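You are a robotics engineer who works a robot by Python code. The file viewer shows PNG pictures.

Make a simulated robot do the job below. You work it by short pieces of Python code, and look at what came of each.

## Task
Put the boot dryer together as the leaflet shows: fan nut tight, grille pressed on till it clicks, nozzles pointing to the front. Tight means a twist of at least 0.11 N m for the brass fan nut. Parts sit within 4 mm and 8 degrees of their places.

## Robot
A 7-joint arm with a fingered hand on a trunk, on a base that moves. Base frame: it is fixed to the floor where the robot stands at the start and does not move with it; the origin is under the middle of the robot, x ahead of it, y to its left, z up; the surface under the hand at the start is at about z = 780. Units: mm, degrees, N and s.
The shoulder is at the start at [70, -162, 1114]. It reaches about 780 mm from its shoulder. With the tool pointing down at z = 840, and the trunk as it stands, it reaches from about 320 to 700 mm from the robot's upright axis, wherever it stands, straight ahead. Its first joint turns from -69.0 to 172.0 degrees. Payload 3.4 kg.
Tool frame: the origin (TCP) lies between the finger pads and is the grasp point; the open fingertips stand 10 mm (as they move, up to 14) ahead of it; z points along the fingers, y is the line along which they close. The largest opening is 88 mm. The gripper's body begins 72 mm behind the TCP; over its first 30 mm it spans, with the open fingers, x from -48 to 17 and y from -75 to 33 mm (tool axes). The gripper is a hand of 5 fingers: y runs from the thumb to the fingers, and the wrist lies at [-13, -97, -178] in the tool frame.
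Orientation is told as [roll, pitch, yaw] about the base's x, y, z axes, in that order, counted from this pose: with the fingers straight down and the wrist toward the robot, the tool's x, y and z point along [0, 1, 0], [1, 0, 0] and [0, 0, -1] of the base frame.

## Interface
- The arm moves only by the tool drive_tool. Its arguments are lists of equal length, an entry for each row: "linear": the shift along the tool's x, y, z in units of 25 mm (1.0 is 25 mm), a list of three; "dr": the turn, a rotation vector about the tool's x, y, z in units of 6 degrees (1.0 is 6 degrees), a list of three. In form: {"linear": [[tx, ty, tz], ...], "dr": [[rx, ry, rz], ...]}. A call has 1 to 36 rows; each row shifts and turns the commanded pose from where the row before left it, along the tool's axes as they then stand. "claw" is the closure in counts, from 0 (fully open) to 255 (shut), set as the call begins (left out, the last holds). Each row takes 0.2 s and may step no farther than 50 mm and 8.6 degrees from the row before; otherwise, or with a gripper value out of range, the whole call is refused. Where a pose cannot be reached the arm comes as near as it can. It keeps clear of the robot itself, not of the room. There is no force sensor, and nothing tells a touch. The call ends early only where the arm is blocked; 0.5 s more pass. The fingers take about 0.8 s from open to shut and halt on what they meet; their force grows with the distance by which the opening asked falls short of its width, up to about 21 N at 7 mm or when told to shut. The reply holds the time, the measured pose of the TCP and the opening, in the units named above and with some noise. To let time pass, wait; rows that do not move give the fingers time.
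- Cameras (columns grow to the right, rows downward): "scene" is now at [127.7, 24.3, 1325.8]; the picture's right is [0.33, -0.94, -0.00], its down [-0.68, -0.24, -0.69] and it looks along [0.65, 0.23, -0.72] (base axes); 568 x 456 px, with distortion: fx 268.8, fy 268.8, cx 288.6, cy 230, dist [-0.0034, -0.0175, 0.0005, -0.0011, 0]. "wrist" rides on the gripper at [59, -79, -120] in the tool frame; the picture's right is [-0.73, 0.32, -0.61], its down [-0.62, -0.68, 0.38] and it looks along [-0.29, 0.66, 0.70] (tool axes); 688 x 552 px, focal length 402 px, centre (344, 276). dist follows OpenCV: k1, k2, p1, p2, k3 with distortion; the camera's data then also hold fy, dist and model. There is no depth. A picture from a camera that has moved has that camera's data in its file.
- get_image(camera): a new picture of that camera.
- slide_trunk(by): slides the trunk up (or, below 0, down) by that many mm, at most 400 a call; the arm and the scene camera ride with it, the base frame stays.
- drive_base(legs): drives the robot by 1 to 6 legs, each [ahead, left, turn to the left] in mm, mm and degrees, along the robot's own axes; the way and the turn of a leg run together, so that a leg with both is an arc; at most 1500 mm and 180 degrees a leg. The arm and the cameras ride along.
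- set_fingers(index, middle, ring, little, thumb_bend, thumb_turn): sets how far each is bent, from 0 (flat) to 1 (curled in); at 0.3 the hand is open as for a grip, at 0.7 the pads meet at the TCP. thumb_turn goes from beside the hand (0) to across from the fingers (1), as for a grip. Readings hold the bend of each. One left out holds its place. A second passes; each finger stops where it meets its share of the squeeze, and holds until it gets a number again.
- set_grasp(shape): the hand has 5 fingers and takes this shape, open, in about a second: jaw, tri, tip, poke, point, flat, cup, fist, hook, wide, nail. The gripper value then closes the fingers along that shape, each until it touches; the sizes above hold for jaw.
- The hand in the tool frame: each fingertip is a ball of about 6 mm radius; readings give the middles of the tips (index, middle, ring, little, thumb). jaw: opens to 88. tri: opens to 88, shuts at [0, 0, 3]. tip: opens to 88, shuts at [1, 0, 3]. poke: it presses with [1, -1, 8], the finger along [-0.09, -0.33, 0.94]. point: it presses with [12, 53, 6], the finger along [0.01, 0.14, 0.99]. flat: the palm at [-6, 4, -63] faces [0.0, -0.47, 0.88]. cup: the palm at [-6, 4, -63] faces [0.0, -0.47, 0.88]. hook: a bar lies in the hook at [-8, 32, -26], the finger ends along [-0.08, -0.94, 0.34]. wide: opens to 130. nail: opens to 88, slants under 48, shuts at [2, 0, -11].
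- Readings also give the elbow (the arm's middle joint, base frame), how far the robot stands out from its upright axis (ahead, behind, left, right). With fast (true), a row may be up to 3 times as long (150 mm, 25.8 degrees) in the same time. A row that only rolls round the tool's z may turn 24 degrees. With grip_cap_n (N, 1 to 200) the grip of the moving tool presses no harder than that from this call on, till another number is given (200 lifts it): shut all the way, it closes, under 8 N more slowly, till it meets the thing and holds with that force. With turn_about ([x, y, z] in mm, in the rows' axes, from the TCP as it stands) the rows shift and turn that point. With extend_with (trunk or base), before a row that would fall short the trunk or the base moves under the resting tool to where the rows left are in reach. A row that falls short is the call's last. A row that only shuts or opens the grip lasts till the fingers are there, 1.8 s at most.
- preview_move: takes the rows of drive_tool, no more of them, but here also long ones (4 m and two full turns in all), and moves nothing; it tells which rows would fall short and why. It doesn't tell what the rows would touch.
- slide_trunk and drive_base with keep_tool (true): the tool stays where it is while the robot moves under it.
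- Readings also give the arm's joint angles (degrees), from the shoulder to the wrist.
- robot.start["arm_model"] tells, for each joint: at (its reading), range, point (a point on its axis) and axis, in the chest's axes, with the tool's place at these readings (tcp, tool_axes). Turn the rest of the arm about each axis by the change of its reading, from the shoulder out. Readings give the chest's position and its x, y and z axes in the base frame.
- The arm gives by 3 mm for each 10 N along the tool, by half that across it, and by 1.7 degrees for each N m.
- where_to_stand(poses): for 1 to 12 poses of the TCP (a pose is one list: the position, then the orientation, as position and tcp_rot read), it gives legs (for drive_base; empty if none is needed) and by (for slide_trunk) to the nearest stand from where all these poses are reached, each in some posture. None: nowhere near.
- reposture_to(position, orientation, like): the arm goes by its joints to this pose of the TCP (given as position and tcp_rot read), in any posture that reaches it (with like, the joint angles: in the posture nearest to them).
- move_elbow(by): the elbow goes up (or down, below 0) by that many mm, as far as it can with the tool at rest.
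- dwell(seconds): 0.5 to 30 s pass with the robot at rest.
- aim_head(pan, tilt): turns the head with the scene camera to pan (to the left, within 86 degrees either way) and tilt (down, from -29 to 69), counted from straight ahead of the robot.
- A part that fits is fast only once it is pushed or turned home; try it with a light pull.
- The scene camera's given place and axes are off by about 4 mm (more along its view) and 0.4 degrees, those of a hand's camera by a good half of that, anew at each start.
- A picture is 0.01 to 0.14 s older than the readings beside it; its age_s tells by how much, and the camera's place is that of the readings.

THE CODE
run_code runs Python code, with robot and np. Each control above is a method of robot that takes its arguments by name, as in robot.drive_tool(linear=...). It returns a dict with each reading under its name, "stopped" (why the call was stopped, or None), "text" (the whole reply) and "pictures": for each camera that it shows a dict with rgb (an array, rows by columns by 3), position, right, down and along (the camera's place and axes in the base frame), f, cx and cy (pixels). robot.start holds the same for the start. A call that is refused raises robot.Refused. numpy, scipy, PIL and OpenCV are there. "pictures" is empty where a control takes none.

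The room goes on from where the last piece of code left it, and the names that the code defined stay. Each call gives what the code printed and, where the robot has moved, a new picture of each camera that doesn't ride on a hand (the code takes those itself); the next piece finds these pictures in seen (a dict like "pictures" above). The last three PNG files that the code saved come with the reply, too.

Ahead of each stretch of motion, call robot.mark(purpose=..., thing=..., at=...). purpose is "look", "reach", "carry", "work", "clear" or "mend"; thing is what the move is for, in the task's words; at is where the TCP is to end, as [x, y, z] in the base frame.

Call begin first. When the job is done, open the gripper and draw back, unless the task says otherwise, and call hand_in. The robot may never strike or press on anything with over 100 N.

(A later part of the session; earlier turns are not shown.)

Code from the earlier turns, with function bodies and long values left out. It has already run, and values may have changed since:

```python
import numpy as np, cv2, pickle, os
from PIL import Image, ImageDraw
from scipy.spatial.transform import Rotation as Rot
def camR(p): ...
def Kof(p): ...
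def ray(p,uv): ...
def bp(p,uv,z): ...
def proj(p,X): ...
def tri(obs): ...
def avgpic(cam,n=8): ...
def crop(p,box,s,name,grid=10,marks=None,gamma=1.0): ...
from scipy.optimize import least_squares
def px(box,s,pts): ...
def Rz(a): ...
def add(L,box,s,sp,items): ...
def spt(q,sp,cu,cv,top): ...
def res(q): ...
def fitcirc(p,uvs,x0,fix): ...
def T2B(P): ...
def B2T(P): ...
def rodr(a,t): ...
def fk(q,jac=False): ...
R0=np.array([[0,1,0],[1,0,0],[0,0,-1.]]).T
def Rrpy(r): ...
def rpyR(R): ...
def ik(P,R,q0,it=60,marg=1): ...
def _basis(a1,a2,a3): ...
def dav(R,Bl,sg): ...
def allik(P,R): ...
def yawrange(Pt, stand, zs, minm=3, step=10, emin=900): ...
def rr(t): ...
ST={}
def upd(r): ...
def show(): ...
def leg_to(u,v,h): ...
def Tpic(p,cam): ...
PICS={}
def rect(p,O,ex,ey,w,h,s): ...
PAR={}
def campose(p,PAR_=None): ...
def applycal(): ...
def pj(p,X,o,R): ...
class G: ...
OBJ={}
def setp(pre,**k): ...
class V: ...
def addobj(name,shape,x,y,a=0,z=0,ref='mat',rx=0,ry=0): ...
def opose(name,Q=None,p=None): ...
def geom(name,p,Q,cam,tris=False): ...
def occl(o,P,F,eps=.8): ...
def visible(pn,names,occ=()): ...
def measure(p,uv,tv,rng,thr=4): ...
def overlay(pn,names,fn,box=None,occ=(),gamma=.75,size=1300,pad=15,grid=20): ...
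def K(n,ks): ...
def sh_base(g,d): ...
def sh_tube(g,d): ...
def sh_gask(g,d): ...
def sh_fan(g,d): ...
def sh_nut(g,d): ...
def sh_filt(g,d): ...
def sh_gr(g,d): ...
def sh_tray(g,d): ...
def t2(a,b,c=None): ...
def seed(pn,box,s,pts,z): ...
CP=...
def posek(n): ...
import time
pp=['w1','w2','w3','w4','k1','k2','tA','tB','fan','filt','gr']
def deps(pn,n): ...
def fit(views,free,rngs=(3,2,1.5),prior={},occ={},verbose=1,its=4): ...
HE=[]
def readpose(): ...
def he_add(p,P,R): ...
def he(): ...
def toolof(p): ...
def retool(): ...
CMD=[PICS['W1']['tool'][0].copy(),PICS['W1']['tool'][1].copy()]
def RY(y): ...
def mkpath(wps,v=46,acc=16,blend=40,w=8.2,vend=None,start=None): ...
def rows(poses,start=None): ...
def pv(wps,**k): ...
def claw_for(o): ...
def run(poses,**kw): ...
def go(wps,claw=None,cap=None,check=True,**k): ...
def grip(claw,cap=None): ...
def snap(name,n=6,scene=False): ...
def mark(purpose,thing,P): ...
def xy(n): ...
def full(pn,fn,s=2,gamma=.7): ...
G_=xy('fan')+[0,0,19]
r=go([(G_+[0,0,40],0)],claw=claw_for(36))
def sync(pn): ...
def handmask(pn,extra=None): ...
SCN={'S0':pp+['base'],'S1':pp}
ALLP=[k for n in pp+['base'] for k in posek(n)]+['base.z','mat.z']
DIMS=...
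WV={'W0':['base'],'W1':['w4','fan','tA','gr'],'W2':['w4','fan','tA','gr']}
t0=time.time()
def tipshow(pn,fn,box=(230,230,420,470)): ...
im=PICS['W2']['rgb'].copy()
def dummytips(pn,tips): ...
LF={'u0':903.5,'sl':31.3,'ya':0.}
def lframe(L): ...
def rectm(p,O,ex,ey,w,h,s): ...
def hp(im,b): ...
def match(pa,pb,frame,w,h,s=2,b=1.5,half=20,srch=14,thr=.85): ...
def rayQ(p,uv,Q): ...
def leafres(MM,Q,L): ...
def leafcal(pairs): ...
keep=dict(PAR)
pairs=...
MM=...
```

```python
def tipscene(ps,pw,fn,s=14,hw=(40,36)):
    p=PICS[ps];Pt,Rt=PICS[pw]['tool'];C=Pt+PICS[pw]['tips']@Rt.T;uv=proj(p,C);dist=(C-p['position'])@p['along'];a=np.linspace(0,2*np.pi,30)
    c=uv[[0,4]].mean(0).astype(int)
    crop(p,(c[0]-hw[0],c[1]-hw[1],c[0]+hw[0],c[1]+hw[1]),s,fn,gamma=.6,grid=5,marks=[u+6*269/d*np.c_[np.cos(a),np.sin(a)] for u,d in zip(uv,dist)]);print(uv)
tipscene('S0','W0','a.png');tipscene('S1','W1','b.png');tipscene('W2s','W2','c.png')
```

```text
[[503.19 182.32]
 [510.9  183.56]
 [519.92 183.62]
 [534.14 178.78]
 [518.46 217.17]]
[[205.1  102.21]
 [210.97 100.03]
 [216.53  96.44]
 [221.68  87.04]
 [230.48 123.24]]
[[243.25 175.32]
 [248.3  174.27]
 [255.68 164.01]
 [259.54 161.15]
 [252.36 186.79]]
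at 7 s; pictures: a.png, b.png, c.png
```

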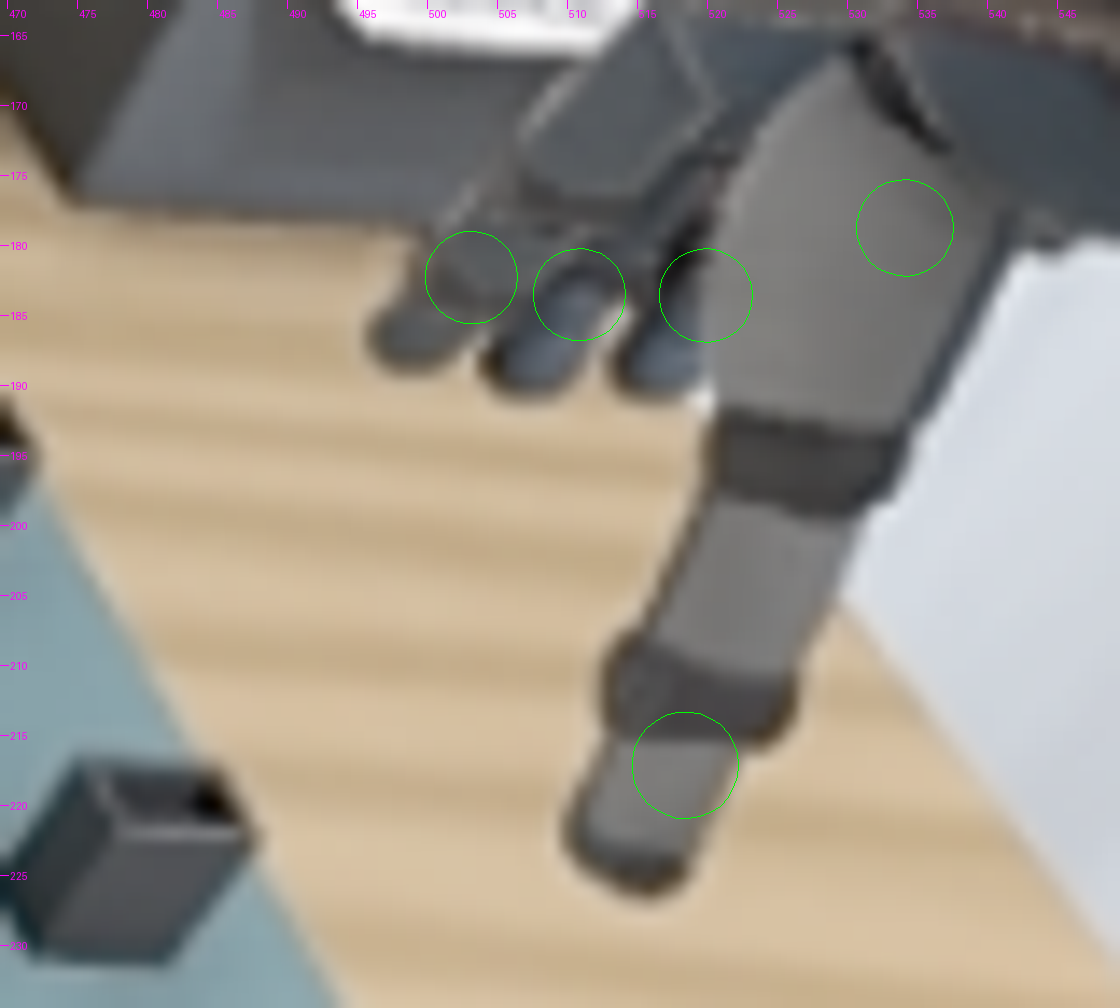

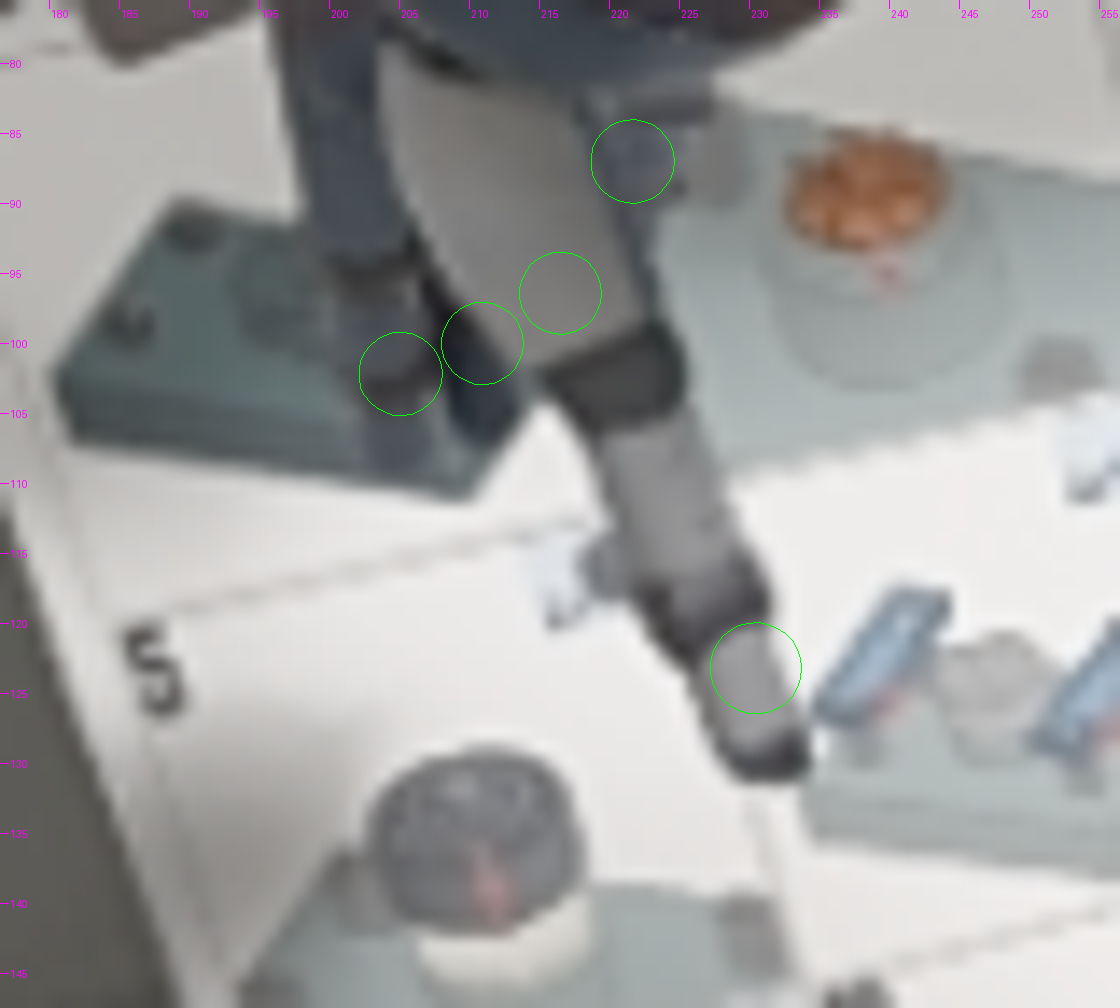

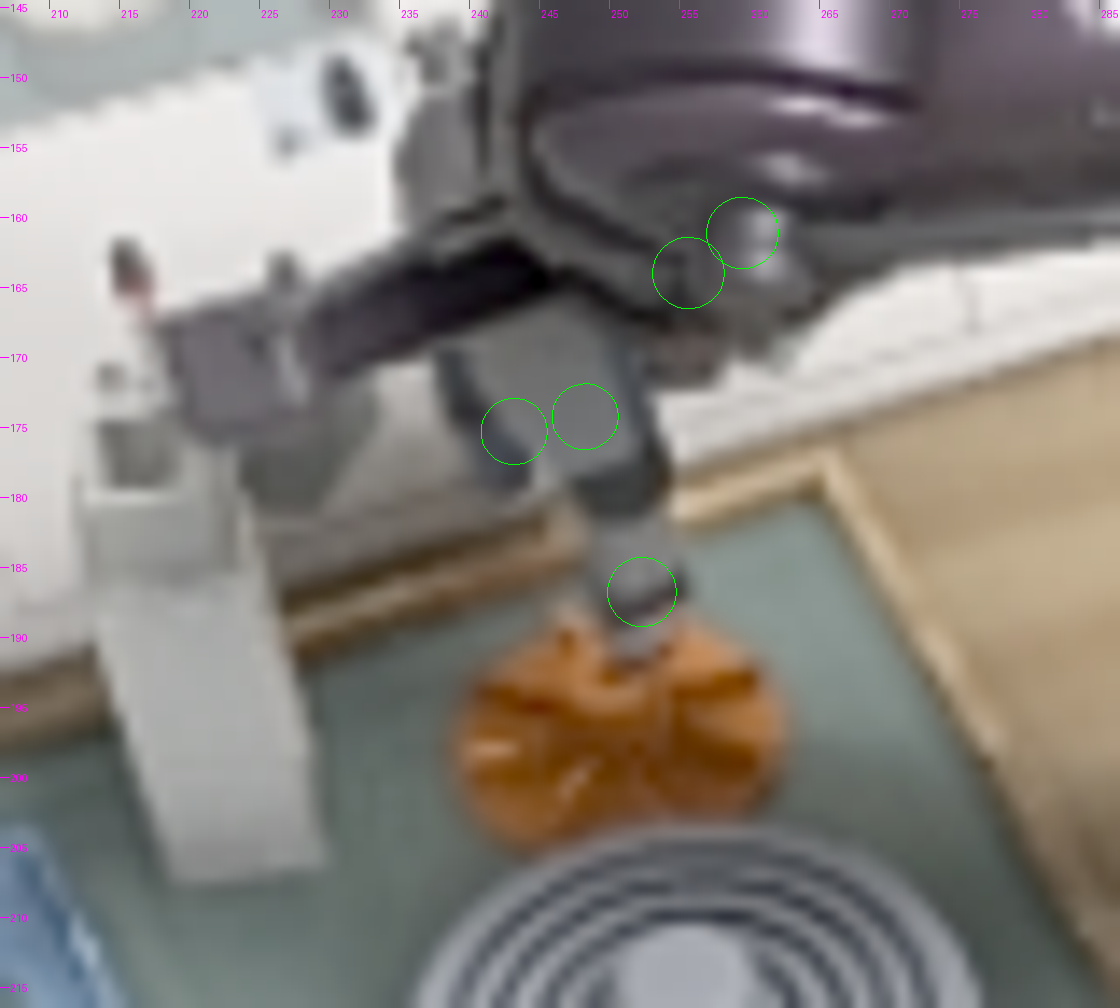

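```python
for k,v in LF.items():PAR['lf.'+k]=float(v)
PAR['tip.z']=0.
TIPOBS=[('W2','W2',0,(326.5,299.5)),('W2','W2',1,(350,320.5)),('W2','W2',4,(292.5,404)),('W1','W1',0,(350,262)),('W1','W1',1,(371,281)),('W1','W1',4,(263,484)),
('S0','W0',0,(499.2,186)),('S0','W0',1,(507.4,187.8)),('S0','W0',2,(516.5,187.7)),('S0','W0',4,(514.3,222.4)),('S1','W1',0,(205,106.3)),('S1','W1',1,(211.3,104.4)),('S1','W1',4,(231,128)),('W2s','W2',0,(242.7,177.5)),('W2s','W2',4,(251.8,189.2))]
def extra(Q):
    r=leafres(MM,Q,{k:Q['lf.'+k] for k in LF});r=np.concatenate(r)*.5;t=[]
    for pn,pw,k,uv in TIPOBS:
        P,R=PICS[pw]['tool'];o,Rc=campose(PICS[pn],Q);X=P+R@(PICS[pw]['tips'][k]+[0,0,Q['tip.z']])
        t+=list((pj(PICS[pn],X,o,Rc)-uv)*((X-o)@Rc)[2]/PICS[pn]['f']/1.5*.5)
    return np.r_[r,t]
def fit(views,free,rngs=(3,2,1.5),prior={},occ={},verbose=1,ex=None):
    free=list(dict.fromkeys(free));x00=np.array([PAR[k] for k in free]);pre=[k.split('.')[0] for k in free]
    for rng in rngs:
        M=[]
        for pn,names in views.items():
            for n,(i,uv,tv) in visible(pn,names,occ.get(pn,())).items():
                if len(i)==0:continue
                ok,m,nv,w=measure(PICS[pn],uv,tv,rng)
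                if ok.any():M.append((pn,n,i[ok],m[ok],nv[ok],w[ok]*PICS[pn].get('w',1)))
        def r1(b,Q):
            pn,n,i,m,nv,w=b;o,R=campose(PICS[pn],Q)
            return ((pj(PICS[pn],geom(n,PICS[pn],Q,o)[i],o,R)-m)*nv).sum(1)
        Rr=[];Jj=[];ws=[b[5] for b in M]
        blocks=[((lambda Q,b=b:r1(b,Q)),deps(b[0],b[1])) for b in M]
        if ex: blocks.append((ex,{'wrist','scene','lf','tip'}))
        for f,D in blocks:
            r=f(PAR);J=np.zeros((len(r),len(free)))
            for j,k in enumerate(free):
                if pre[j] in D:
                    v=PAR[k];PAR[k]=v+.02;J[:,j]=(f(PAR)-r)/.02;PAR[k]=v
            Rr.append(r);Jj.append(J)
        ne=len(Rr[-1]) if ex else 0
        r0=np.concatenate(Rr);J=np.vstack(Jj);w0=np.concatenate(ws+[np.ones(ne)]);x=np.array([PAR[k] for k in free])
        pw=np.array([.25/prior[k][1]**2 if k in prior else 1e-3 for k in free]);pm=np.array([prior[k][0] if k in prior else x00[j] for j,k in enumerate(free)])
        d=np.zeros(len(free))
        for it in range(12):
            r=r0+J@d;c=np.r_[np.full(len(r)-ne,rng*(1 if it<2 else .25)),np.full(ne,2.)];W=w0**2/(1+(r/c)**2)
            H=J.T@(J*W[:,None])+np.diag(pw);d=-np.linalg.solve(H,J.T@(W*r0)+pw*(x-pm))
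        PAR.update(zip(free,map(float,x+d)))
    sd=np.sqrt(np.diag(np.linalg.inv(H)))*.5
    if verbose:
        print('  '.join('%s=%.2f(%.2f)'%(k,PAR[k],e) for k,e in zip(free,sd)))
        print(' | '.join('%s/%s n%d %.2f'%(b[0],b[1],len(b[2]),np.median(np.abs(r1(b,PAR)))) for b in M))
    applycal()
PAR.update(keep);applycal()
for pn in('S0','S1','W2s'):PICS[pn]['w']=.35
GP=dict(CP);GP['tip.z']=(0,1.5)
GK=list(CP)+['tip.z','lf.u0','lf.sl','lf.ya']
fit({**SCN,**WV},GK+ALLP+DIMS,rngs=(3,2,1.5,1.5),prior=GP,ex=extra)
print((extra(PAR)[-30:]*3).reshape(-1,2).T)
print(he()[0],len(HE))
```

```text
wrist.tx=2.15(0.76)  wrist.ty=-1.88(0.50)  wrist.tz=-4.42(0.83)  wrist.rx=-0.38(0.02)  wrist.ry=-0.01(0.02)  wrist.rz=0.01(0.01)  scene.tx=0.53(0.64)  scene.ty=4.91(0.80)  scene.tz=-0.47(0.91)  scene.rx=0.06(0.04)  scene.ry=0.06(0.04)  scene.rz=0.13(0.03)  tip.z=2.78(1.15)  lf.u0=898.69(0.81)  lf.sl=30.46(0.07)  lf.ya=-1.12(0.03)  w1.x=644.89(0.87)  w1.y=-82.23(0.56)  w1.a=-3.47(2.54)  w2.x=542.79(0.71)  w2.y=104.75(0.48)  w2.a=87.78(1.87)  w3.x=544.29(0.70)  w3.y=297.06(0.60)  w3.a=74.00(1.92)  w4.x=840.93(0.36)  w4.y=31.63(0.31)  w4.a=77.87(0.19)  k1.x=549.51(0.86)  k1.y=155.23(0.59)  k1.a=-4.40(3.06)  k2.x=836.67(1.35)  k2.y=330.49(0.80)  k2.a=-85.57(3.21)  tA.x=755.51(0.47)  tA.y=92.32(0.36)  tA.a=3.13(0.24)  tB.x=731.40(0.83)  tB.y=253.58(0.58)  tB.a=81.85(0.74)  fan.x=826.99(0.37)  fan.y=-39.43(0.34)  filt.x=598.89(1.51)  filt.y=25.57(0.50)  gr.x=728.88(0.38)  gr.y=-19.85(0.33)  base.x=696.15(0.83)  base.y=-325.17(0.42)  base.a=-0.22(0.04)  base.z=831.74(1.47)  mat.z=783.28(1.17)  B.du=52.08(0.18)  B.dv=105.52(0.33)  B.h=33.44(0.20)  B.hw=35.95(0.21)  B.ro=44.13(0.16)  B.ri=39.62(0.14)  B.su=19.28(0.15)  B.sv=25.55(0.11)  Wt.h=76.55(0.24)  Wt.hp=16.90(0.21)  Wt.su=27.31(0.10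)  Wt.sv=34.05(0.26)  Wt.pu=20.07(0.15)  Wt.pv=26.04(0.15)  Wt.t=2.94(0.07)  Kt.h=54.47(1.11)  Tr.su=170.90(0.65)  Tr.sv=55.73(0.29)  Tr.iu=21.94(0.21)  Tr.iv=28.05(0.28)  Tr.du=52.44(0.33)  Tr.h=14.26(0.42)  Fi.r=43.55(0.44)  Fi.t=14.15(2.33)  Fi.hk=9.70(1.97)  Gr.r=48.74(0.22)  Gr.h=32.85(0.60)  Gr.hk=15.43(1.42)  Gr.rk=11.35(0.80)  F.r=31.31(0.06)  F.h=19.44(0.15)  F.rh=8.99(0.06)  F.ri=3.53(0.05)
S0/w1 n77 0.25 | S0/w2 n77 0.41 | S0/w3 n76 0.31 | S0/w4 n73 0.40 | S0/k1 n63 0.28 | S0/k2 n57 0.17 | S0/tA n98 0.27 | S0/tB n89 0.33 | S0/fan n77 0.31 | S0/filt n98 0.19 | S0/gr n99 0.17 | S0/base n385 0.48 | S1/w1 n73 0.22 | S1/w2 n79 0.23 | S1/w3 n76 0.38 | S1/w4 n76 0.39 | S1/k1 n65 0.26 | S1/k2 n65 0.15 | S1/tA n90 0.31 | S1/tB n99 0.28 | S1/fan n81 0.17 | S1/filt n95 0.14 | S1/gr n93 0.16 | W0/base n375 0.17 | W1/w4 n61 0.24 | W1/fan n94 0.13 | W1/tA n34 0.10 | W1/gr n19 0.28 | W2/w4 n69 0.19 | W2/fan n85 0.13 | W2/tA n11 0.15 | W2/gr n15 0.16
[[ 1.11 -0.49  1.03 -0.02 -0.01  0.28  1.21  0.13 -0.25  0.17  0.85 -0.19 -0.84  1.14  0.93]
 [ 1.68  1.07  2.78  2.68  1.01  0.38 -0.18 -1.25 -0.88 -2.5  -0.07 -0.71 -0.98  0.95  0.33]]
[  59.34  -78.74 -119.93] 3
at 7 s; pictures: none, as the robot has not moved
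```

```python
sync('W2')
G_=xy('fan')+[-.7,.4,20.3]
go([(G_,0)],acc=10,vend=5)
snap('W3');handmask('W3')
overlay('W3',['fan'],'a.png',box=(200,230,440,470));print(ST['fingertips'])
```

```text
W3 tcp [827.97 -39.14 807.5 ] rpy [-0.03 -0.24 -0.1 ] err [ 1.68 -0.1   3.92] [-0.03 -0.24 -0.1 ] open 35.3 q [72.0, 54.0, -90.5, 95.3, -137.7, 57.7, -111.4]
[[6.1, 24.1, 2.9], [-7.1, 23.6, 4.1], [-21.2, -5.8, -46.0], [-31.1, -6.7, -51.6], [-0.1, -24.4, 2.6]]
at 8 s; pictures: scene, a.png
```

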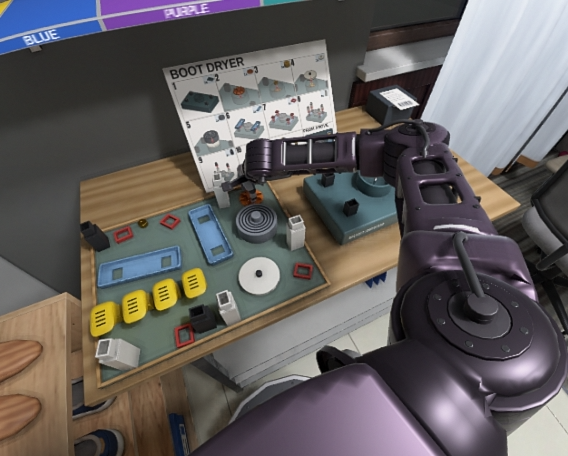

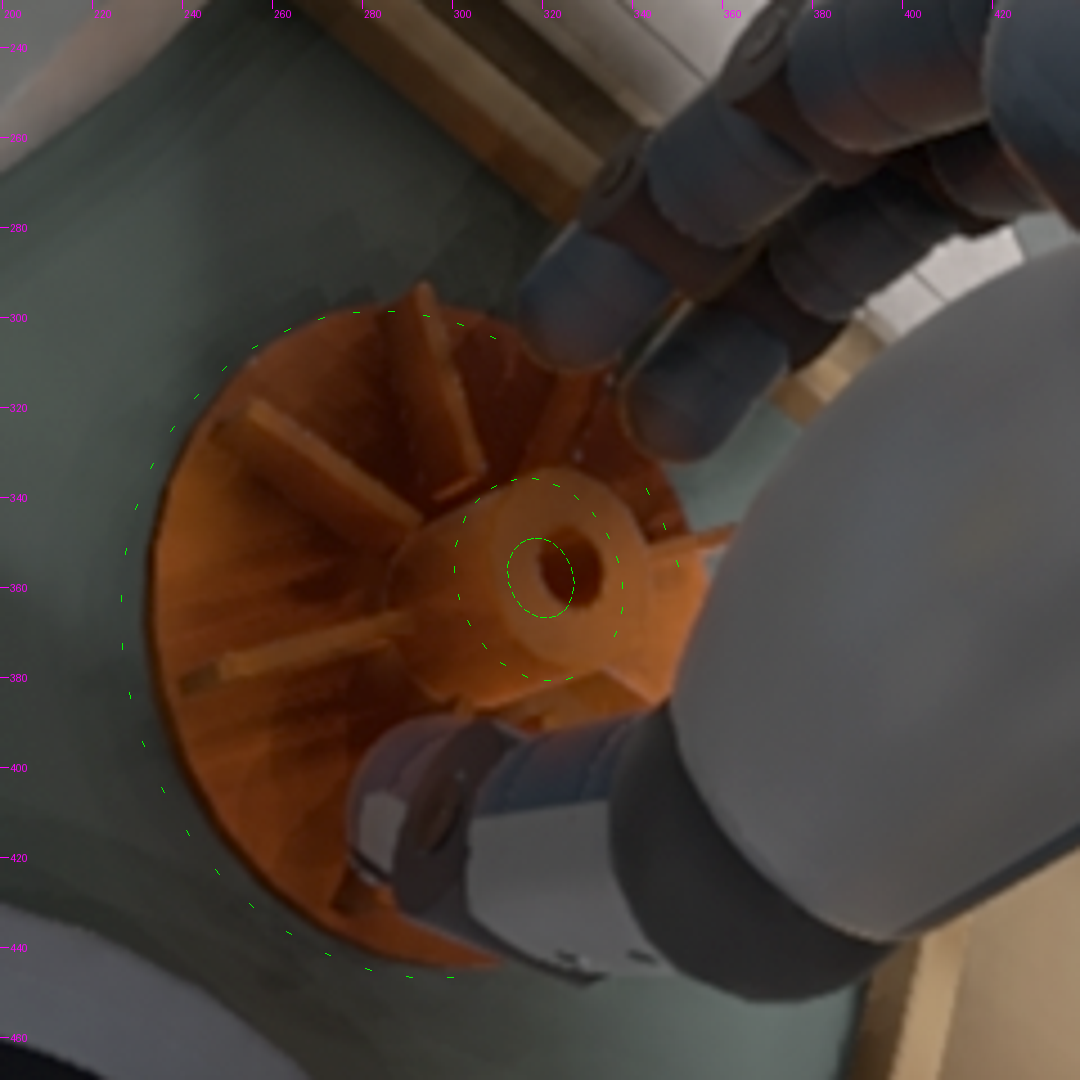

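```python
print(ST['position'],B2T(ST['position']),ST['time'],ST['chest position'],PICS['W3']['sd'])
for i in range(3):
    r=robot.get_image(camera='wrist');p=Tpic(r['pictures']['wrist'],'wrist');print(r['text'],r['taken'],toolof(p)[0],p['age_s'])
snap('W3b');HE.pop();retool();handmask('W3b')
overlay('W3b',['fan','w4','gr'],'a.png')
```

```text
[814.7, 155.5, 806.8] [828.56 -37.54 806.8 ] 8.4 [194.2, 148.4, 1115.0] [0. 0. 0.]
taken  [827.97 -39.14 807.5 ] 0.039
taken  [827.97 -39.14 807.5 ] 0.039
taken  [827.97 -39.14 807.5 ] 0.039
W3b tcp [828.05 -38.95 807.42] rpy [-0.05 -0.25 -0.1 ] err [1.76 0.09 3.84] [-0.05 -0.25 -0.1 ] open 35.3 q [72.0, 54.0, -90.5, 95.3, -137.7, 57.7, -111.4]
at 8 s; pictures: a.png
```

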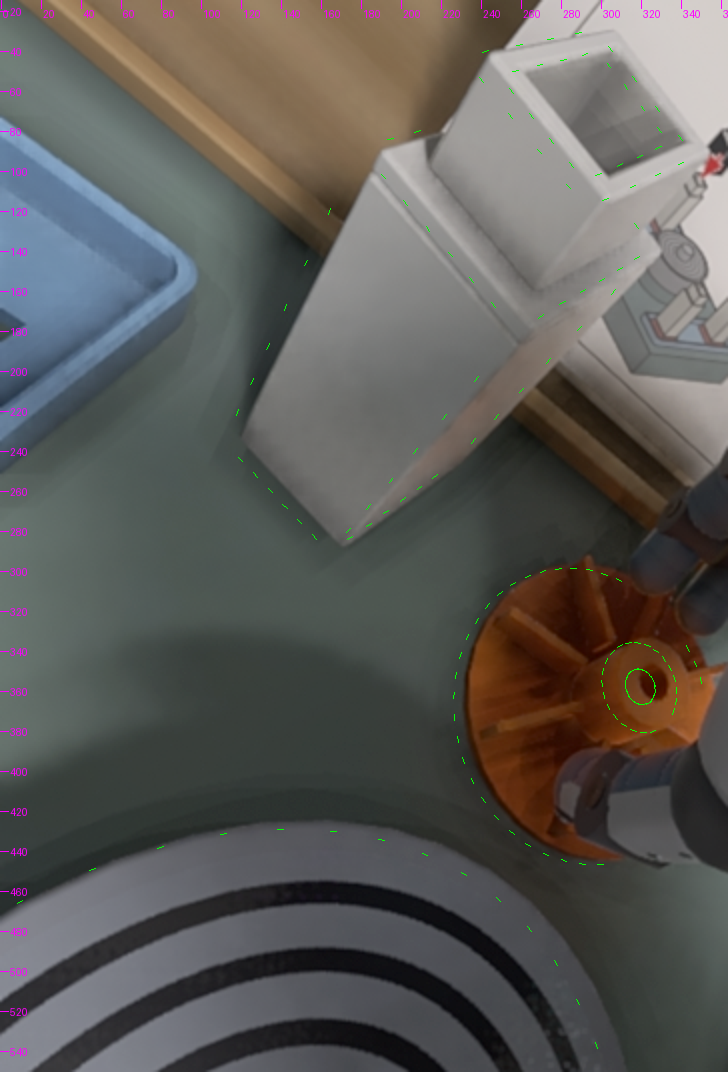

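```python
r=upd(robot.dwell(seconds=0.5));print(r['text'])
snap('W3b');handmask('W3b')
overlay('W3b',['fan','w4','gr'],'a.png')
```

```text
time: 8.9
position: [814.7, 155.3, 806.7]
tcp_rot: [-0.1, -0.1, 13.1]
opening: 35.6
shape: tri
bend: [0.54, 0.54, 0.95, 0.96, 0.53, 1.0]
fingertips: [[6.1, 24.1, 2.9], [-7.1, 23.6, 4.1], [-21.2, -5.8, -46.0], [-31.1, -6.7, -51.6], [-0.1, -24.4, 2.6]]
joint angles: [72.0, 54.0, -90.4, 95.2, -137.5, 57.8, -111.5]
elbow: [599.2, -101.0, 1051.2]
trunk travel left (down, up): [-600.0, 340.0]
robot x, y, heading: [196.2, 149.7, 24.7]
stands out: [618.0, 261.0, 261.0, 461.0]
chest position: [194.3, 148.5, 1114.8]
chest axes: [[0.9095, 0.4158, 0.0], [-0.4158, 0.9095, 0.0015], [0.0006, -0.0014, 1.0]]
head pan, tilt: [-36.1, 53.9]
W3b tcp [828.04 -39.14 807.35] rpy [-0.04 -0.13 -0.16] err [ 1.75 -0.1   3.77] [-0.04 -0.13 -0.16] open 35.6 q [72.0, 54.0, -90.4, 95.2, -137.5, 57.8, -111.5]
at 9 s; pictures: scene, a.png
```

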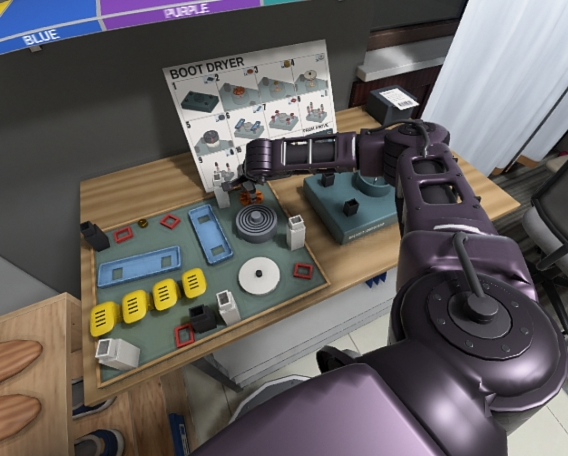

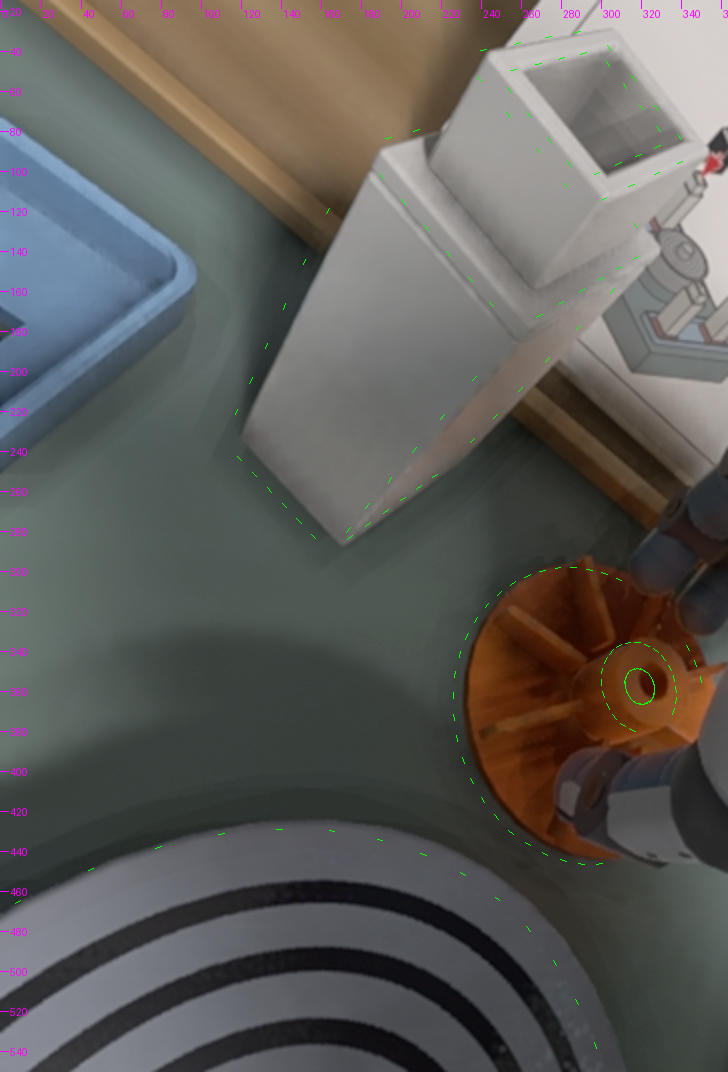

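```python
PK=('tx','ty','tz','rx','ry','rz')
for pn,p in PICS.items():
    p['name']=pn
    for a in PK:PAR.setdefault(pn+'.'+a,0.)
def campose(p,PAR_=None):
    Q=PAR if PAR_ is None else PAR_;c=p['cam'];o,R=p['raw'];n=p.get('name')
    o,R=o+R@np.array([Q[c+'.tx'],Q[c+'.ty'],Q[c+'.tz']]),R@Rot.from_rotvec(np.radians([Q[c+'.rx'],Q[c+'.ry'],Q[c+'.rz']])).as_matrix()
    if n and n+'.tx' in Q:
        o=o+np.array([Q[n+'.tx'],Q[n+'.ty'],Q[n+'.tz']]);R=Rot.from_rotvec(np.radians([Q[n+'.rx'],Q[n+'.ry'],Q[n+'.rz']])).as_matrix()@R
    return o,R
def deps(pn,n):
    s={PICS[pn]['cam'],pn};k=n
    s.add(OBJ[n]['shape'])
    while k in OBJ: s.add(k);k=OBJ[k]['ref']
    s.add(k);return s
def pk(pn): return [pn+'.'+a for a in PK]
def ppr(pn,st=2,sr=.3): return {pn+'.'+a:(0,st if a[0]=='t' else sr) for a in PK}
setp('W3b',tz=-3)
fit({'W3b':['fan','w4','gr','tA']},pk('W3b'),rngs=(8,5,3,2,1.5),prior=ppr('W3b',5,.5))
overlay('W3b',['fan','w4','gr','tA'],'a.png')
m=np.array(match('W2','W3b',lframe({k:PAR['lf.'+k] for k in LF}),425,308,b=1.8,half=20,srch=16));print(len(m))
r=leafres({('W2','W3b'):m},PAR,{k:PAR['lf.'+k] for k in LF})[0].reshape(-1,2)*.15;print(r.mean(0),r.std(0))
for a in PK:
    pass
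sv={k:PAR[k] for k in pk('W3b')}
for k in sv:PAR[k]=0
r=leafres({('W2','W3b'):m},PAR,{k:PAR['lf.'+k] for k in LF})[0].reshape(-1,2)*.15;print('uncorrected',r.mean(0),r.std(0))
PAR.update(sv);applycal()
```

```text
W3b.tx=-2.10(0.22)  W3b.ty=-3.86(0.20)  W3b.tz=-2.09(0.09)  W3b.rx=1.47(0.06)  W3b.ry=-0.16(0.08)  W3b.rz=0.95(0.06)
W3b/fan n60 0.30 | W3b/w4 n46 0.34 | W3b/gr n5 0.79 | W3b/tA n9 0.21
17
[ 0.41 -1.68] [0.24 0.94]
uncorrected [-0.98  1.74] [0.25 0.24]
at 9 s; pictures: a.png
```

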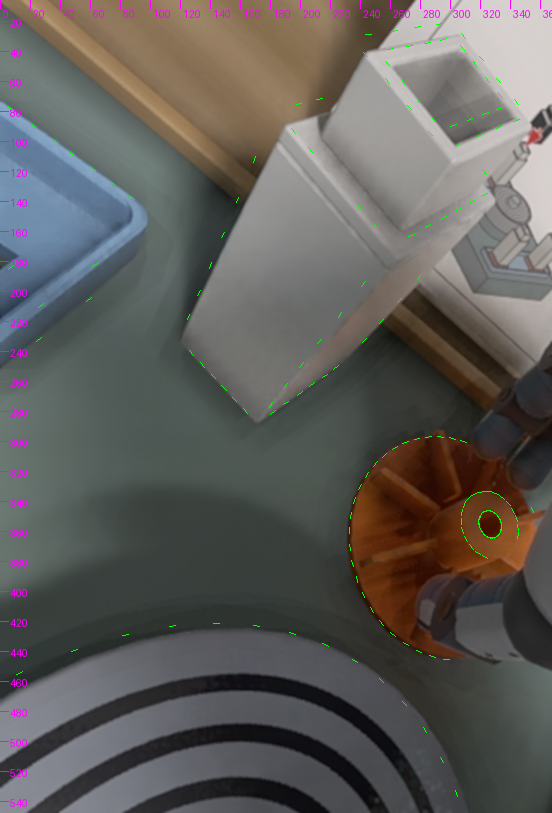

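```python
import inspect
def fit(views,free,rngs=(3,2,1.5),prior={},occ={},verbose=1,ex=()):
    free=list(dict.fromkeys(free));x00=np.array([PAR[k] for k in free]);pre=[k.split('.')[0] for k in free]
    for rng in rngs:
        M=[]
        for pn,names in views.items():
            for n,(i,uv,tv) in visible(pn,names,occ.get(pn,())).items():
                if len(i)==0:continue
                ok,m,nv,w=measure(PICS[pn],uv,tv,rng)
                if ok.any():M.append((pn,n,i[ok],m[ok],nv[ok],w[ok]*PICS[pn].get('w',1)))
        def r1(b,Q):
            pn,n,i,m,nv,w=b;o,R=campose(PICS[pn],Q)
            return ((pj(PICS[pn],geom(n,PICS[pn],Q,o)[i],o,R)-m)*nv).sum(1)
        Rr=[];Jj=[];ws=[b[5] for b in M]
        blocks=[((lambda Q,b=b:r1(b,Q)),deps(b[0],b[1])) for b in M]+list(ex)
        for f,D in blocks:
            r=f(PAR);J=np.zeros((len(r),len(free)))
            for j,k in enumerate(free):
                if pre[j] in D:
                    v=PAR[k];PAR[k]=v+.02;J[:,j]=(f(PAR)-r)/.02;PAR[k]=v
            Rr.append(r);Jj.append(J)
        ne=sum(len(r) for r in Rr[len(M):])
        r0=np.concatenate(Rr);J=np.vstack(Jj);w0=np.concatenate(ws+[np.ones(ne)]);x=np.array([PAR[k] for k in free])
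        pw=np.array([.25/prior[k][1]**2 if k in prior else 1e-3 for k in free]);pm=np.array([prior[k][0] if k in prior else x00[j] for j,k in enumerate(free)])
        d=np.zeros(len(free))
        for it in range(12):
            r=r0+J@d;c=np.r_[np.full(len(r)-ne,rng*(1 if it<2 else .25)),np.full(ne,50. if it<4 else 3.)];W=w0**2/(1+(r/c)**2)
            H=J.T@(J*W[:,None])+np.diag(pw);d=-np.linalg.solve(H,J.T@(W*r0)+pw*(x-pm))
        PAR.update(zip(free,map(float,x+d)))
    sd=np.sqrt(np.diag(np.linalg.inv(H)))*.5
    if verbose:
        last=None;s=''
        for k,e in zip(free,sd):
            a,b=k.split('.');s+=('' if a==last else ' ['+a+']')+' %s=%.2f'%(b,PAR[k])+('(%.1f)'%e if e>.25 else '');last=a
        print(s)
        if verbose<2:print(' | '.join('%s/%s n%d %.2f'%(b[0],b[1],len(b[2]),np.median(np.abs(r1(b,PAR)))) for b in M if PICS[b[0]]['cam']=='wrist' or len(M)<12))
    applycal()
def Lq(Q):return {k:Q['lf.'+k] for k in LF}
def leafblocks(keys=None):
    return [((lambda Q,k=k:leafres({k:MM[k]},Q,Lq(Q))[0]*.5),{'wrist','scene','lf',k[0],k[1]}) for k in (keys or MM)]
def tipres(Q):
    t=[]
    for pn,pw,k,uv in TIPOBS:
        P,R=PICS[pw]['tool'];X=P+R@(PICS[pw]['tips'][k]+[0,0,Q['tip.z']])
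        if pn==pw:
            q=dict(PICS[pn]);q['name']=None;o,Rc=campose(q,Q)
        else:
            o,Rc=campose(PICS[pn],Q);X=X+[Q[pw+'.tx'],Q[pw+'.ty'],Q[pw+'.tz']]
        t+=list((pj(PICS[pn],X,o,Rc)-uv)*((X-o)@Rc)[2]/PICS[pn]['f']/1.5*.5)
    return np.array(t)
def pt_block(pn,obj,loc,uv,sg=1.):
    def f(Q):
        R,t=opose(obj,Q,PICS[pn]);o,Rc=campose(PICS[pn],Q);return (pj(PICS[pn],np.array(loc,float).reshape(-1,3)@R.T+t,o,Rc)-np.array(uv).reshape(-1,2)).ravel()*.5/sg
    return (f,deps(pn,obj))
MM[('W2','W3b')]=m
for k in pk('W3b'):PAR[k]=0
fit({},pk('W3b'),rngs=(3,3),prior=ppr('W3b',3,.2),ex=leafblocks([('W2','W3b')])+[pt_block('W3b','fan',[0,0,PAR['F.h']],px((200,230),4.5,(570,566)),.3)])
fit({'W3b':['fan','w4','gr','tA']},pk('W3b'),rngs=(3,2,1.5),prior=ppr('W3b',3,.2),ex=leafblocks([('W2','W3b')]))
overlay('W3b',['fan','w4','gr','tA'],'a.png')
WV['W3b']=['fan','w4','gr','tA']
pr=dict(GP);ks=[]
for pn in WV: pr.update(ppr(pn,1.2,.15));ks+=pk(pn)
for pn in('S0','S1','W2s'): pr.update(ppr(pn,1.,.1));ks+=pk(pn)
fit({**SCN,**WV},GK+ks+ALLP+DIMS,rngs=(2,1.5,1.5),prior=pr,ex=leafblocks()+[(tipres,{'wrist','scene','tip','W0','W1','W2','S0','S1','W2s'})])
```

```text
[W3b] tx=-1.98(0.3) ty=1.55(0.5) tz=-1.31(0.6) rx=0.06 ry=-0.06 rz=-0.07

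 [W3b] tx=-2.09 ty=1.51 tz=-1.25 rx=0.04 ry=-0.04 rz=-0.05
W3b/fan n62 0.30 | W3b/w4 n67 0.39 | W3b/gr n14 0.38 | W3b/tA n9 0.48
 [wrist] tx=1.71(0.9) ty=-0.26(0.7) tz=-3.95(1.4) rx=-0.06 ry=0.30 rz=-0.08 [scene] tx=0.89(1.6) ty=1.49(1.5) tz=0.69(1.9) rx=-0.03 ry=0.12 rz=0.02 [tip] z=1.08(1.3) [lf] u0=897.45(2.0) sl=30.08 ya=-0.91 [W0] tx=0.02(1.0) ty=0.42(0.9) tz=0.09(0.8) rx=0.03 ry=0.00 rz=-0.01 [W1] tx=-0.60(0.7) ty=-0.14(0.7) tz=0.03(0.7) rx=-0.06 ry=0.08 rz=0.00 [W2] tx=0.92(0.7) ty=-0.71(0.7) tz=0.37(0.7) rx=-0.04 ry=-0.07 rz=0.04 [W3b] tx=-0.73(0.7) ty=0.60(0.7) tz=-0.44(0.7) rx=0.03 ry=-0.08 rz=-0.01 [S0] tx=0.18(0.8) ty=-0.51(0.8) tz=-0.39(0.8) rx=0.03 ry=0.00 rz=-0.02 [S1] tx=0.08(0.8) ty=0.32(0.8) tz=0.22(0.8) rx=-0.01 ry=0.01 rz=-0.00 [W2s] tx=0.00(0.8) ty=0.16(0.8) tz=0.11(0.8) rx=-0.02 ry=0.01 rz=0.02 [w1] x=646.03(1.3) y=-83.44(0.9) a=-3.77(2.5) [w2] x=544.36(1.3) y=102.98(1.0) a=86.93(1.9) [w3] x=545.82(1.5) y=294.95(1.4) a=73.41(1.8) [w4] x=840.70(1.2) y=29.82(0.9) a=77.91 [k1] x=550.31(1.4) y=153.08(1.1) a=-4.36(3.0) [k2] x=835.26(2.0) y=327.41(1.5) a=-85.32(3.2) [tA] x=755.57(1.2) y=89.68(0.9) a=3.29 [tB] x=730.93(1.5) y=250.82(1.3) a=82.02(0.7) [fan] x=827.32(1.2) y=-40.55(0.8) [filt] x=598.39(1.7) y=24.09(0.9) [gr] x=729.91(1.1) y=-21.36(0.8) [base] x=695.22(1.4) y=-325.64(1.1) a=0.01 z=834.71(1.8) [mat] z=786.21(1.7) [B] du=51.92 dv=104.75(0.4) h=32.99 hw=35.39 ro=43.92 ri=39.47 su=19.10 sv=25.35 [Wt] h=74.47(0.3) hp=16.84 su=26.95 sv=33.36 pu=20.20 pv=26.04 t=3.00 [Kt] h=53.98(1.1) [Tr] su=170.29(0.8) sv=56.13(0.3) iu=21.69 iv=27.61(0.3) du=52.40(0.4) h=13.66(0.3) [Fi] r=43.28(0.5) t=15.74(2.1) hk=9.44(2.1) [Gr] r=48.36 h=32.13(0.5) hk=14.88(1.4) rk=11.28(0.8) [F] r=30.95 h=18.93 rh=8.91 ri=3.51
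W0/base n373 0.15 | W1/w4 n61 0.24 | W1/fan n94 0.11 | W1/tA n34 0.10 | W1/gr n18 0.17 | W2/w4 n68 0.13 | W2/fan n84 0.11 | W2/tA n12 0.12 | W2/gr n15 0.08 | W3b/fan n61 0.11 | W3b/w4 n67 0.22 | W3b/gr n14 0.16 | W3b/tA n9 0.12
at 9 s; pictures: a.png
```

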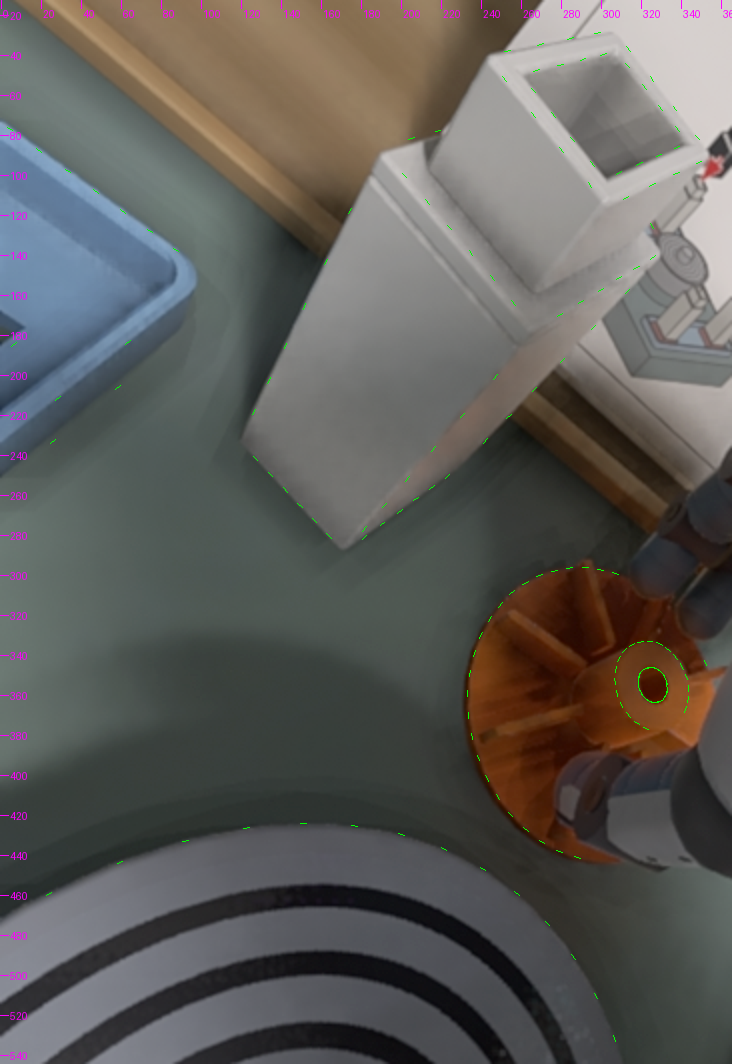

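```python
HE_t,HE_R=he();print(HE_t,HE_R)
def toolQ(p,Q=None):
    Q=PAR if Q is None else Q;o,R=p['raw'];n=p['name']
    o=o+np.array([Q[n+'.tx'],Q[n+'.ty'],Q[n+'.tz']]);R=Rot.from_rotvec(np.radians([Q[n+'.rx'],Q[n+'.ry'],Q[n+'.rz']])).as_matrix()@R
    Rt=R@HE_R.T;return o-Rt@HE_t,Rt
def opose(name,Q=None,p=None):
    Q=PAR if Q is None else Q;o=V(Q,name);ref=OBJ[name]['ref']
    R=Rz(o.a)
    if o.rx or o.ry: R=Rot.from_rotvec(np.radians([o.rx,o.ry,0])).as_matrix()@R
    t=np.array([o.x,o.y,o.z])
    if ref=='mat': t=t+[0,0,Q['mat.z']]
    elif ref=='hand':
        P,Rt=toolQ(p,Q);Rh=Rt@R0.T;return Rh@R,P+Rh@t
    elif ref is not None:
        R2,t2=opose(ref,Q,p);return R2@R,t2+R2@t
    return R,t
def applycal():
    for p in PICS.values():
        o,R=campose(p);p['position']=o;p['right'],p['down'],p['along']=R.T
        if p['cam']=='wrist':p['tool']=toolQ(p)
def reg(name,p):
    PICS[name]=p;p['name']=name
    for a in PK:PAR[name+'.'+a]=0.
def snap(name,n=6,scene=False):
    p=Tpic(avgpic('wrist',n),'wrist');reg(name,p);he_add(p,*readpose());p['tips']=np.array(ST['fingertips']);p['cmd']=(CMD[0].copy(),CMD[1].copy());p['read']=readpose()
    if scene: reg(name+'s',Tpic(avgpic('scene',n),'scene'));PICS[name+'s']['w']=.35
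    applycal();handmask(name)
    P,R=p['tool'];print(name,'t',ST['time'],'tcp',P,'rpy',rpyR(R),'err',P-CMD[0],np.degrees(Rot.from_matrix(R@CMD[1].T).as_rotvec()),'readerr',p['read'][0]-CMD[0],'open',ST['opening'],'q',ST['joint angles'])
    return p
def inhand(name,new,pn=None):
    # register a copy of the part in hand coordinates from the commanded pose
    R,t=opose(name);P,Rt=CMD if pn is None else PICS[pn]['tool'];Rh=Rt@R0.T;l=Rh.T@(t-P);Rl=Rh.T@R
    addobj(new,OBJ[name]['shape'],l[0],l[1],np.degrees(np.arctan2(Rl[1,0],Rl[0,0])),l[2],ref='hand');print(new,l,PAR[new+'.a'])
applycal()
CMD[0]=CMD[0]+[PAR['W2.tx'],PAR['W2.ty'],PAR['W2.tz']];print(CMD[0])
G_=np.array([PAR['fan.x']-.5,PAR['fan.y']+.2,806.3])
run([(G_,RY(0))],claw=255)
print(ST['opening'],ST['fingertips'])
inhand('fan','fanH')
snap('W4');overlay('W4',['fanH'],'a.png',box=(200,230,440,470))
```

```text
[  58.81  -78.92 -120.17] [[-0.73 -0.62 -0.29]
 [ 0.32 -0.68  0.66]
 [-0.61  0.38  0.7 ]]
[827.21 -39.74 803.95]
23.2 [[7.2, 15.4, 3.7], [-7.9, 17.0, 2.6], [-21.2, -5.8, -46.0], [-31.1, -6.7, -51.6], [0.6, -18.6, 1.7]]
fanH [  0.5   -0.2  -20.09] 0.0
W4 t 9.6 tcp [827.7  -39.48 807.75] rpy [-0.13 -0.13 -0.17] err [0.88 0.87 1.45] [-0.13 -0.13 -0.17] readerr [1.33 2.39 0.7 ] open 23.2 q [72.1, 54.1, -90.4, 95.6, -137.7, 58.0, -111.4]
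at 10 s; pictures: scene, a.png
```

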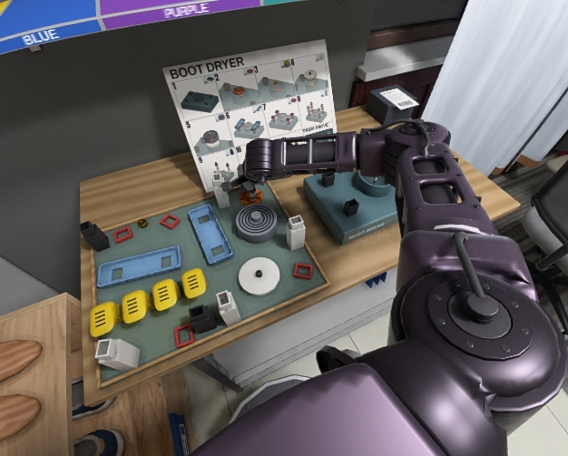

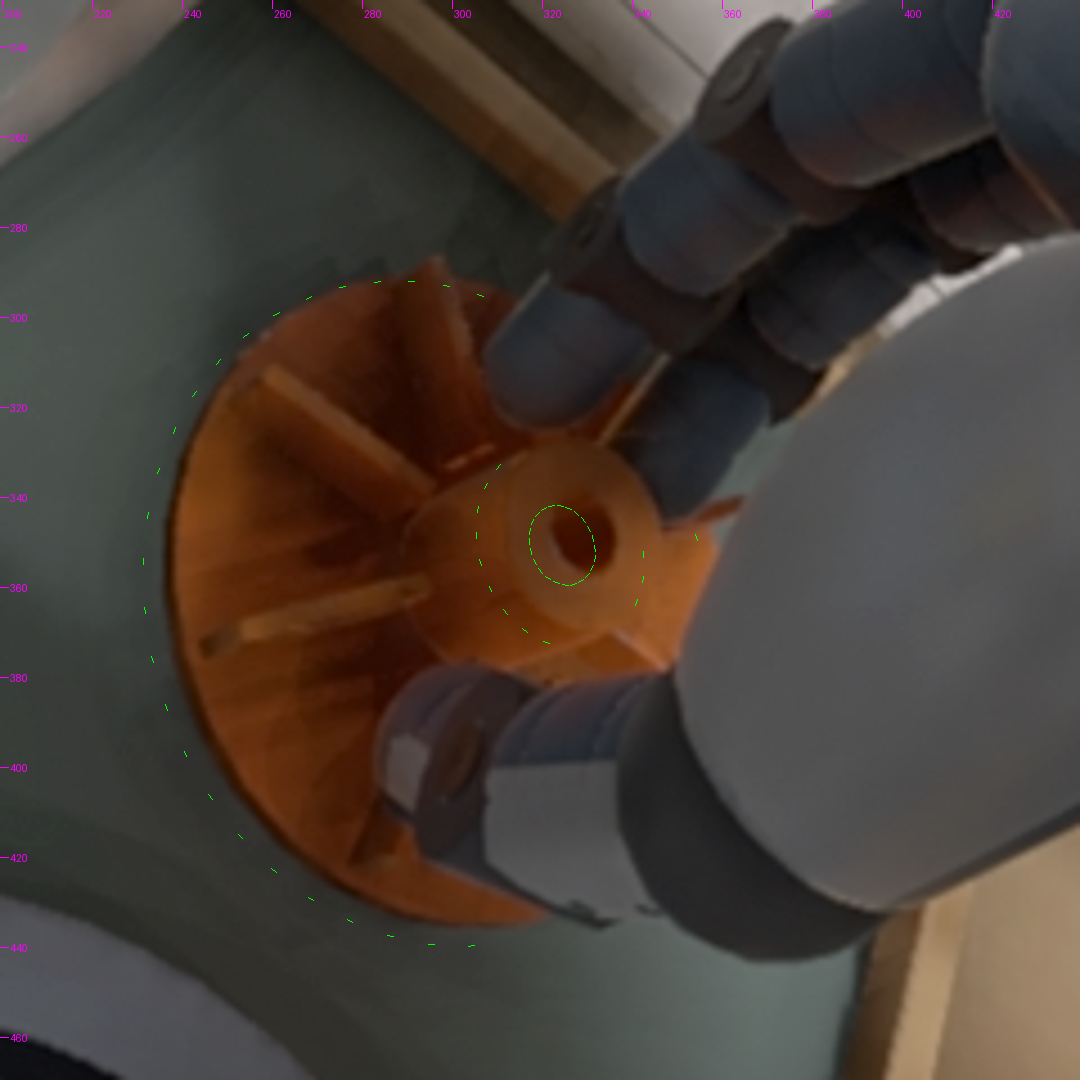

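```python
r=upd(robot.dwell(seconds=0.6));print(ST['opening'],ST['fingertips'],ST['bend'])
snap('W4');overlay('W4',['fanH'],'a.png',box=(200,230,440,470))
```

```text
16.5 [[7.2, 15.4, 3.7], [-7.9, 17.0, 2.6], [-21.2, -5.8, -46.0], [-31.1, -6.7, -51.6], [0.4, -13.4, 2.7]] [0.61, 0.61, 0.95, 0.96, 0.64, 1.0]
W4 t 10.2 tcp [827.11 -39.25 807.61] rpy [-0.14 -0.31 -0.15] err [0.29 1.1  1.31] [-0.14 -0.31 -0.15] readerr [-0.17  2.13  0.7 ] open 16.5 q [72.1, 54.2, -90.4, 95.7, -137.7, 58.1, -111.4]
at 10 s; pictures: scene, a.png
```

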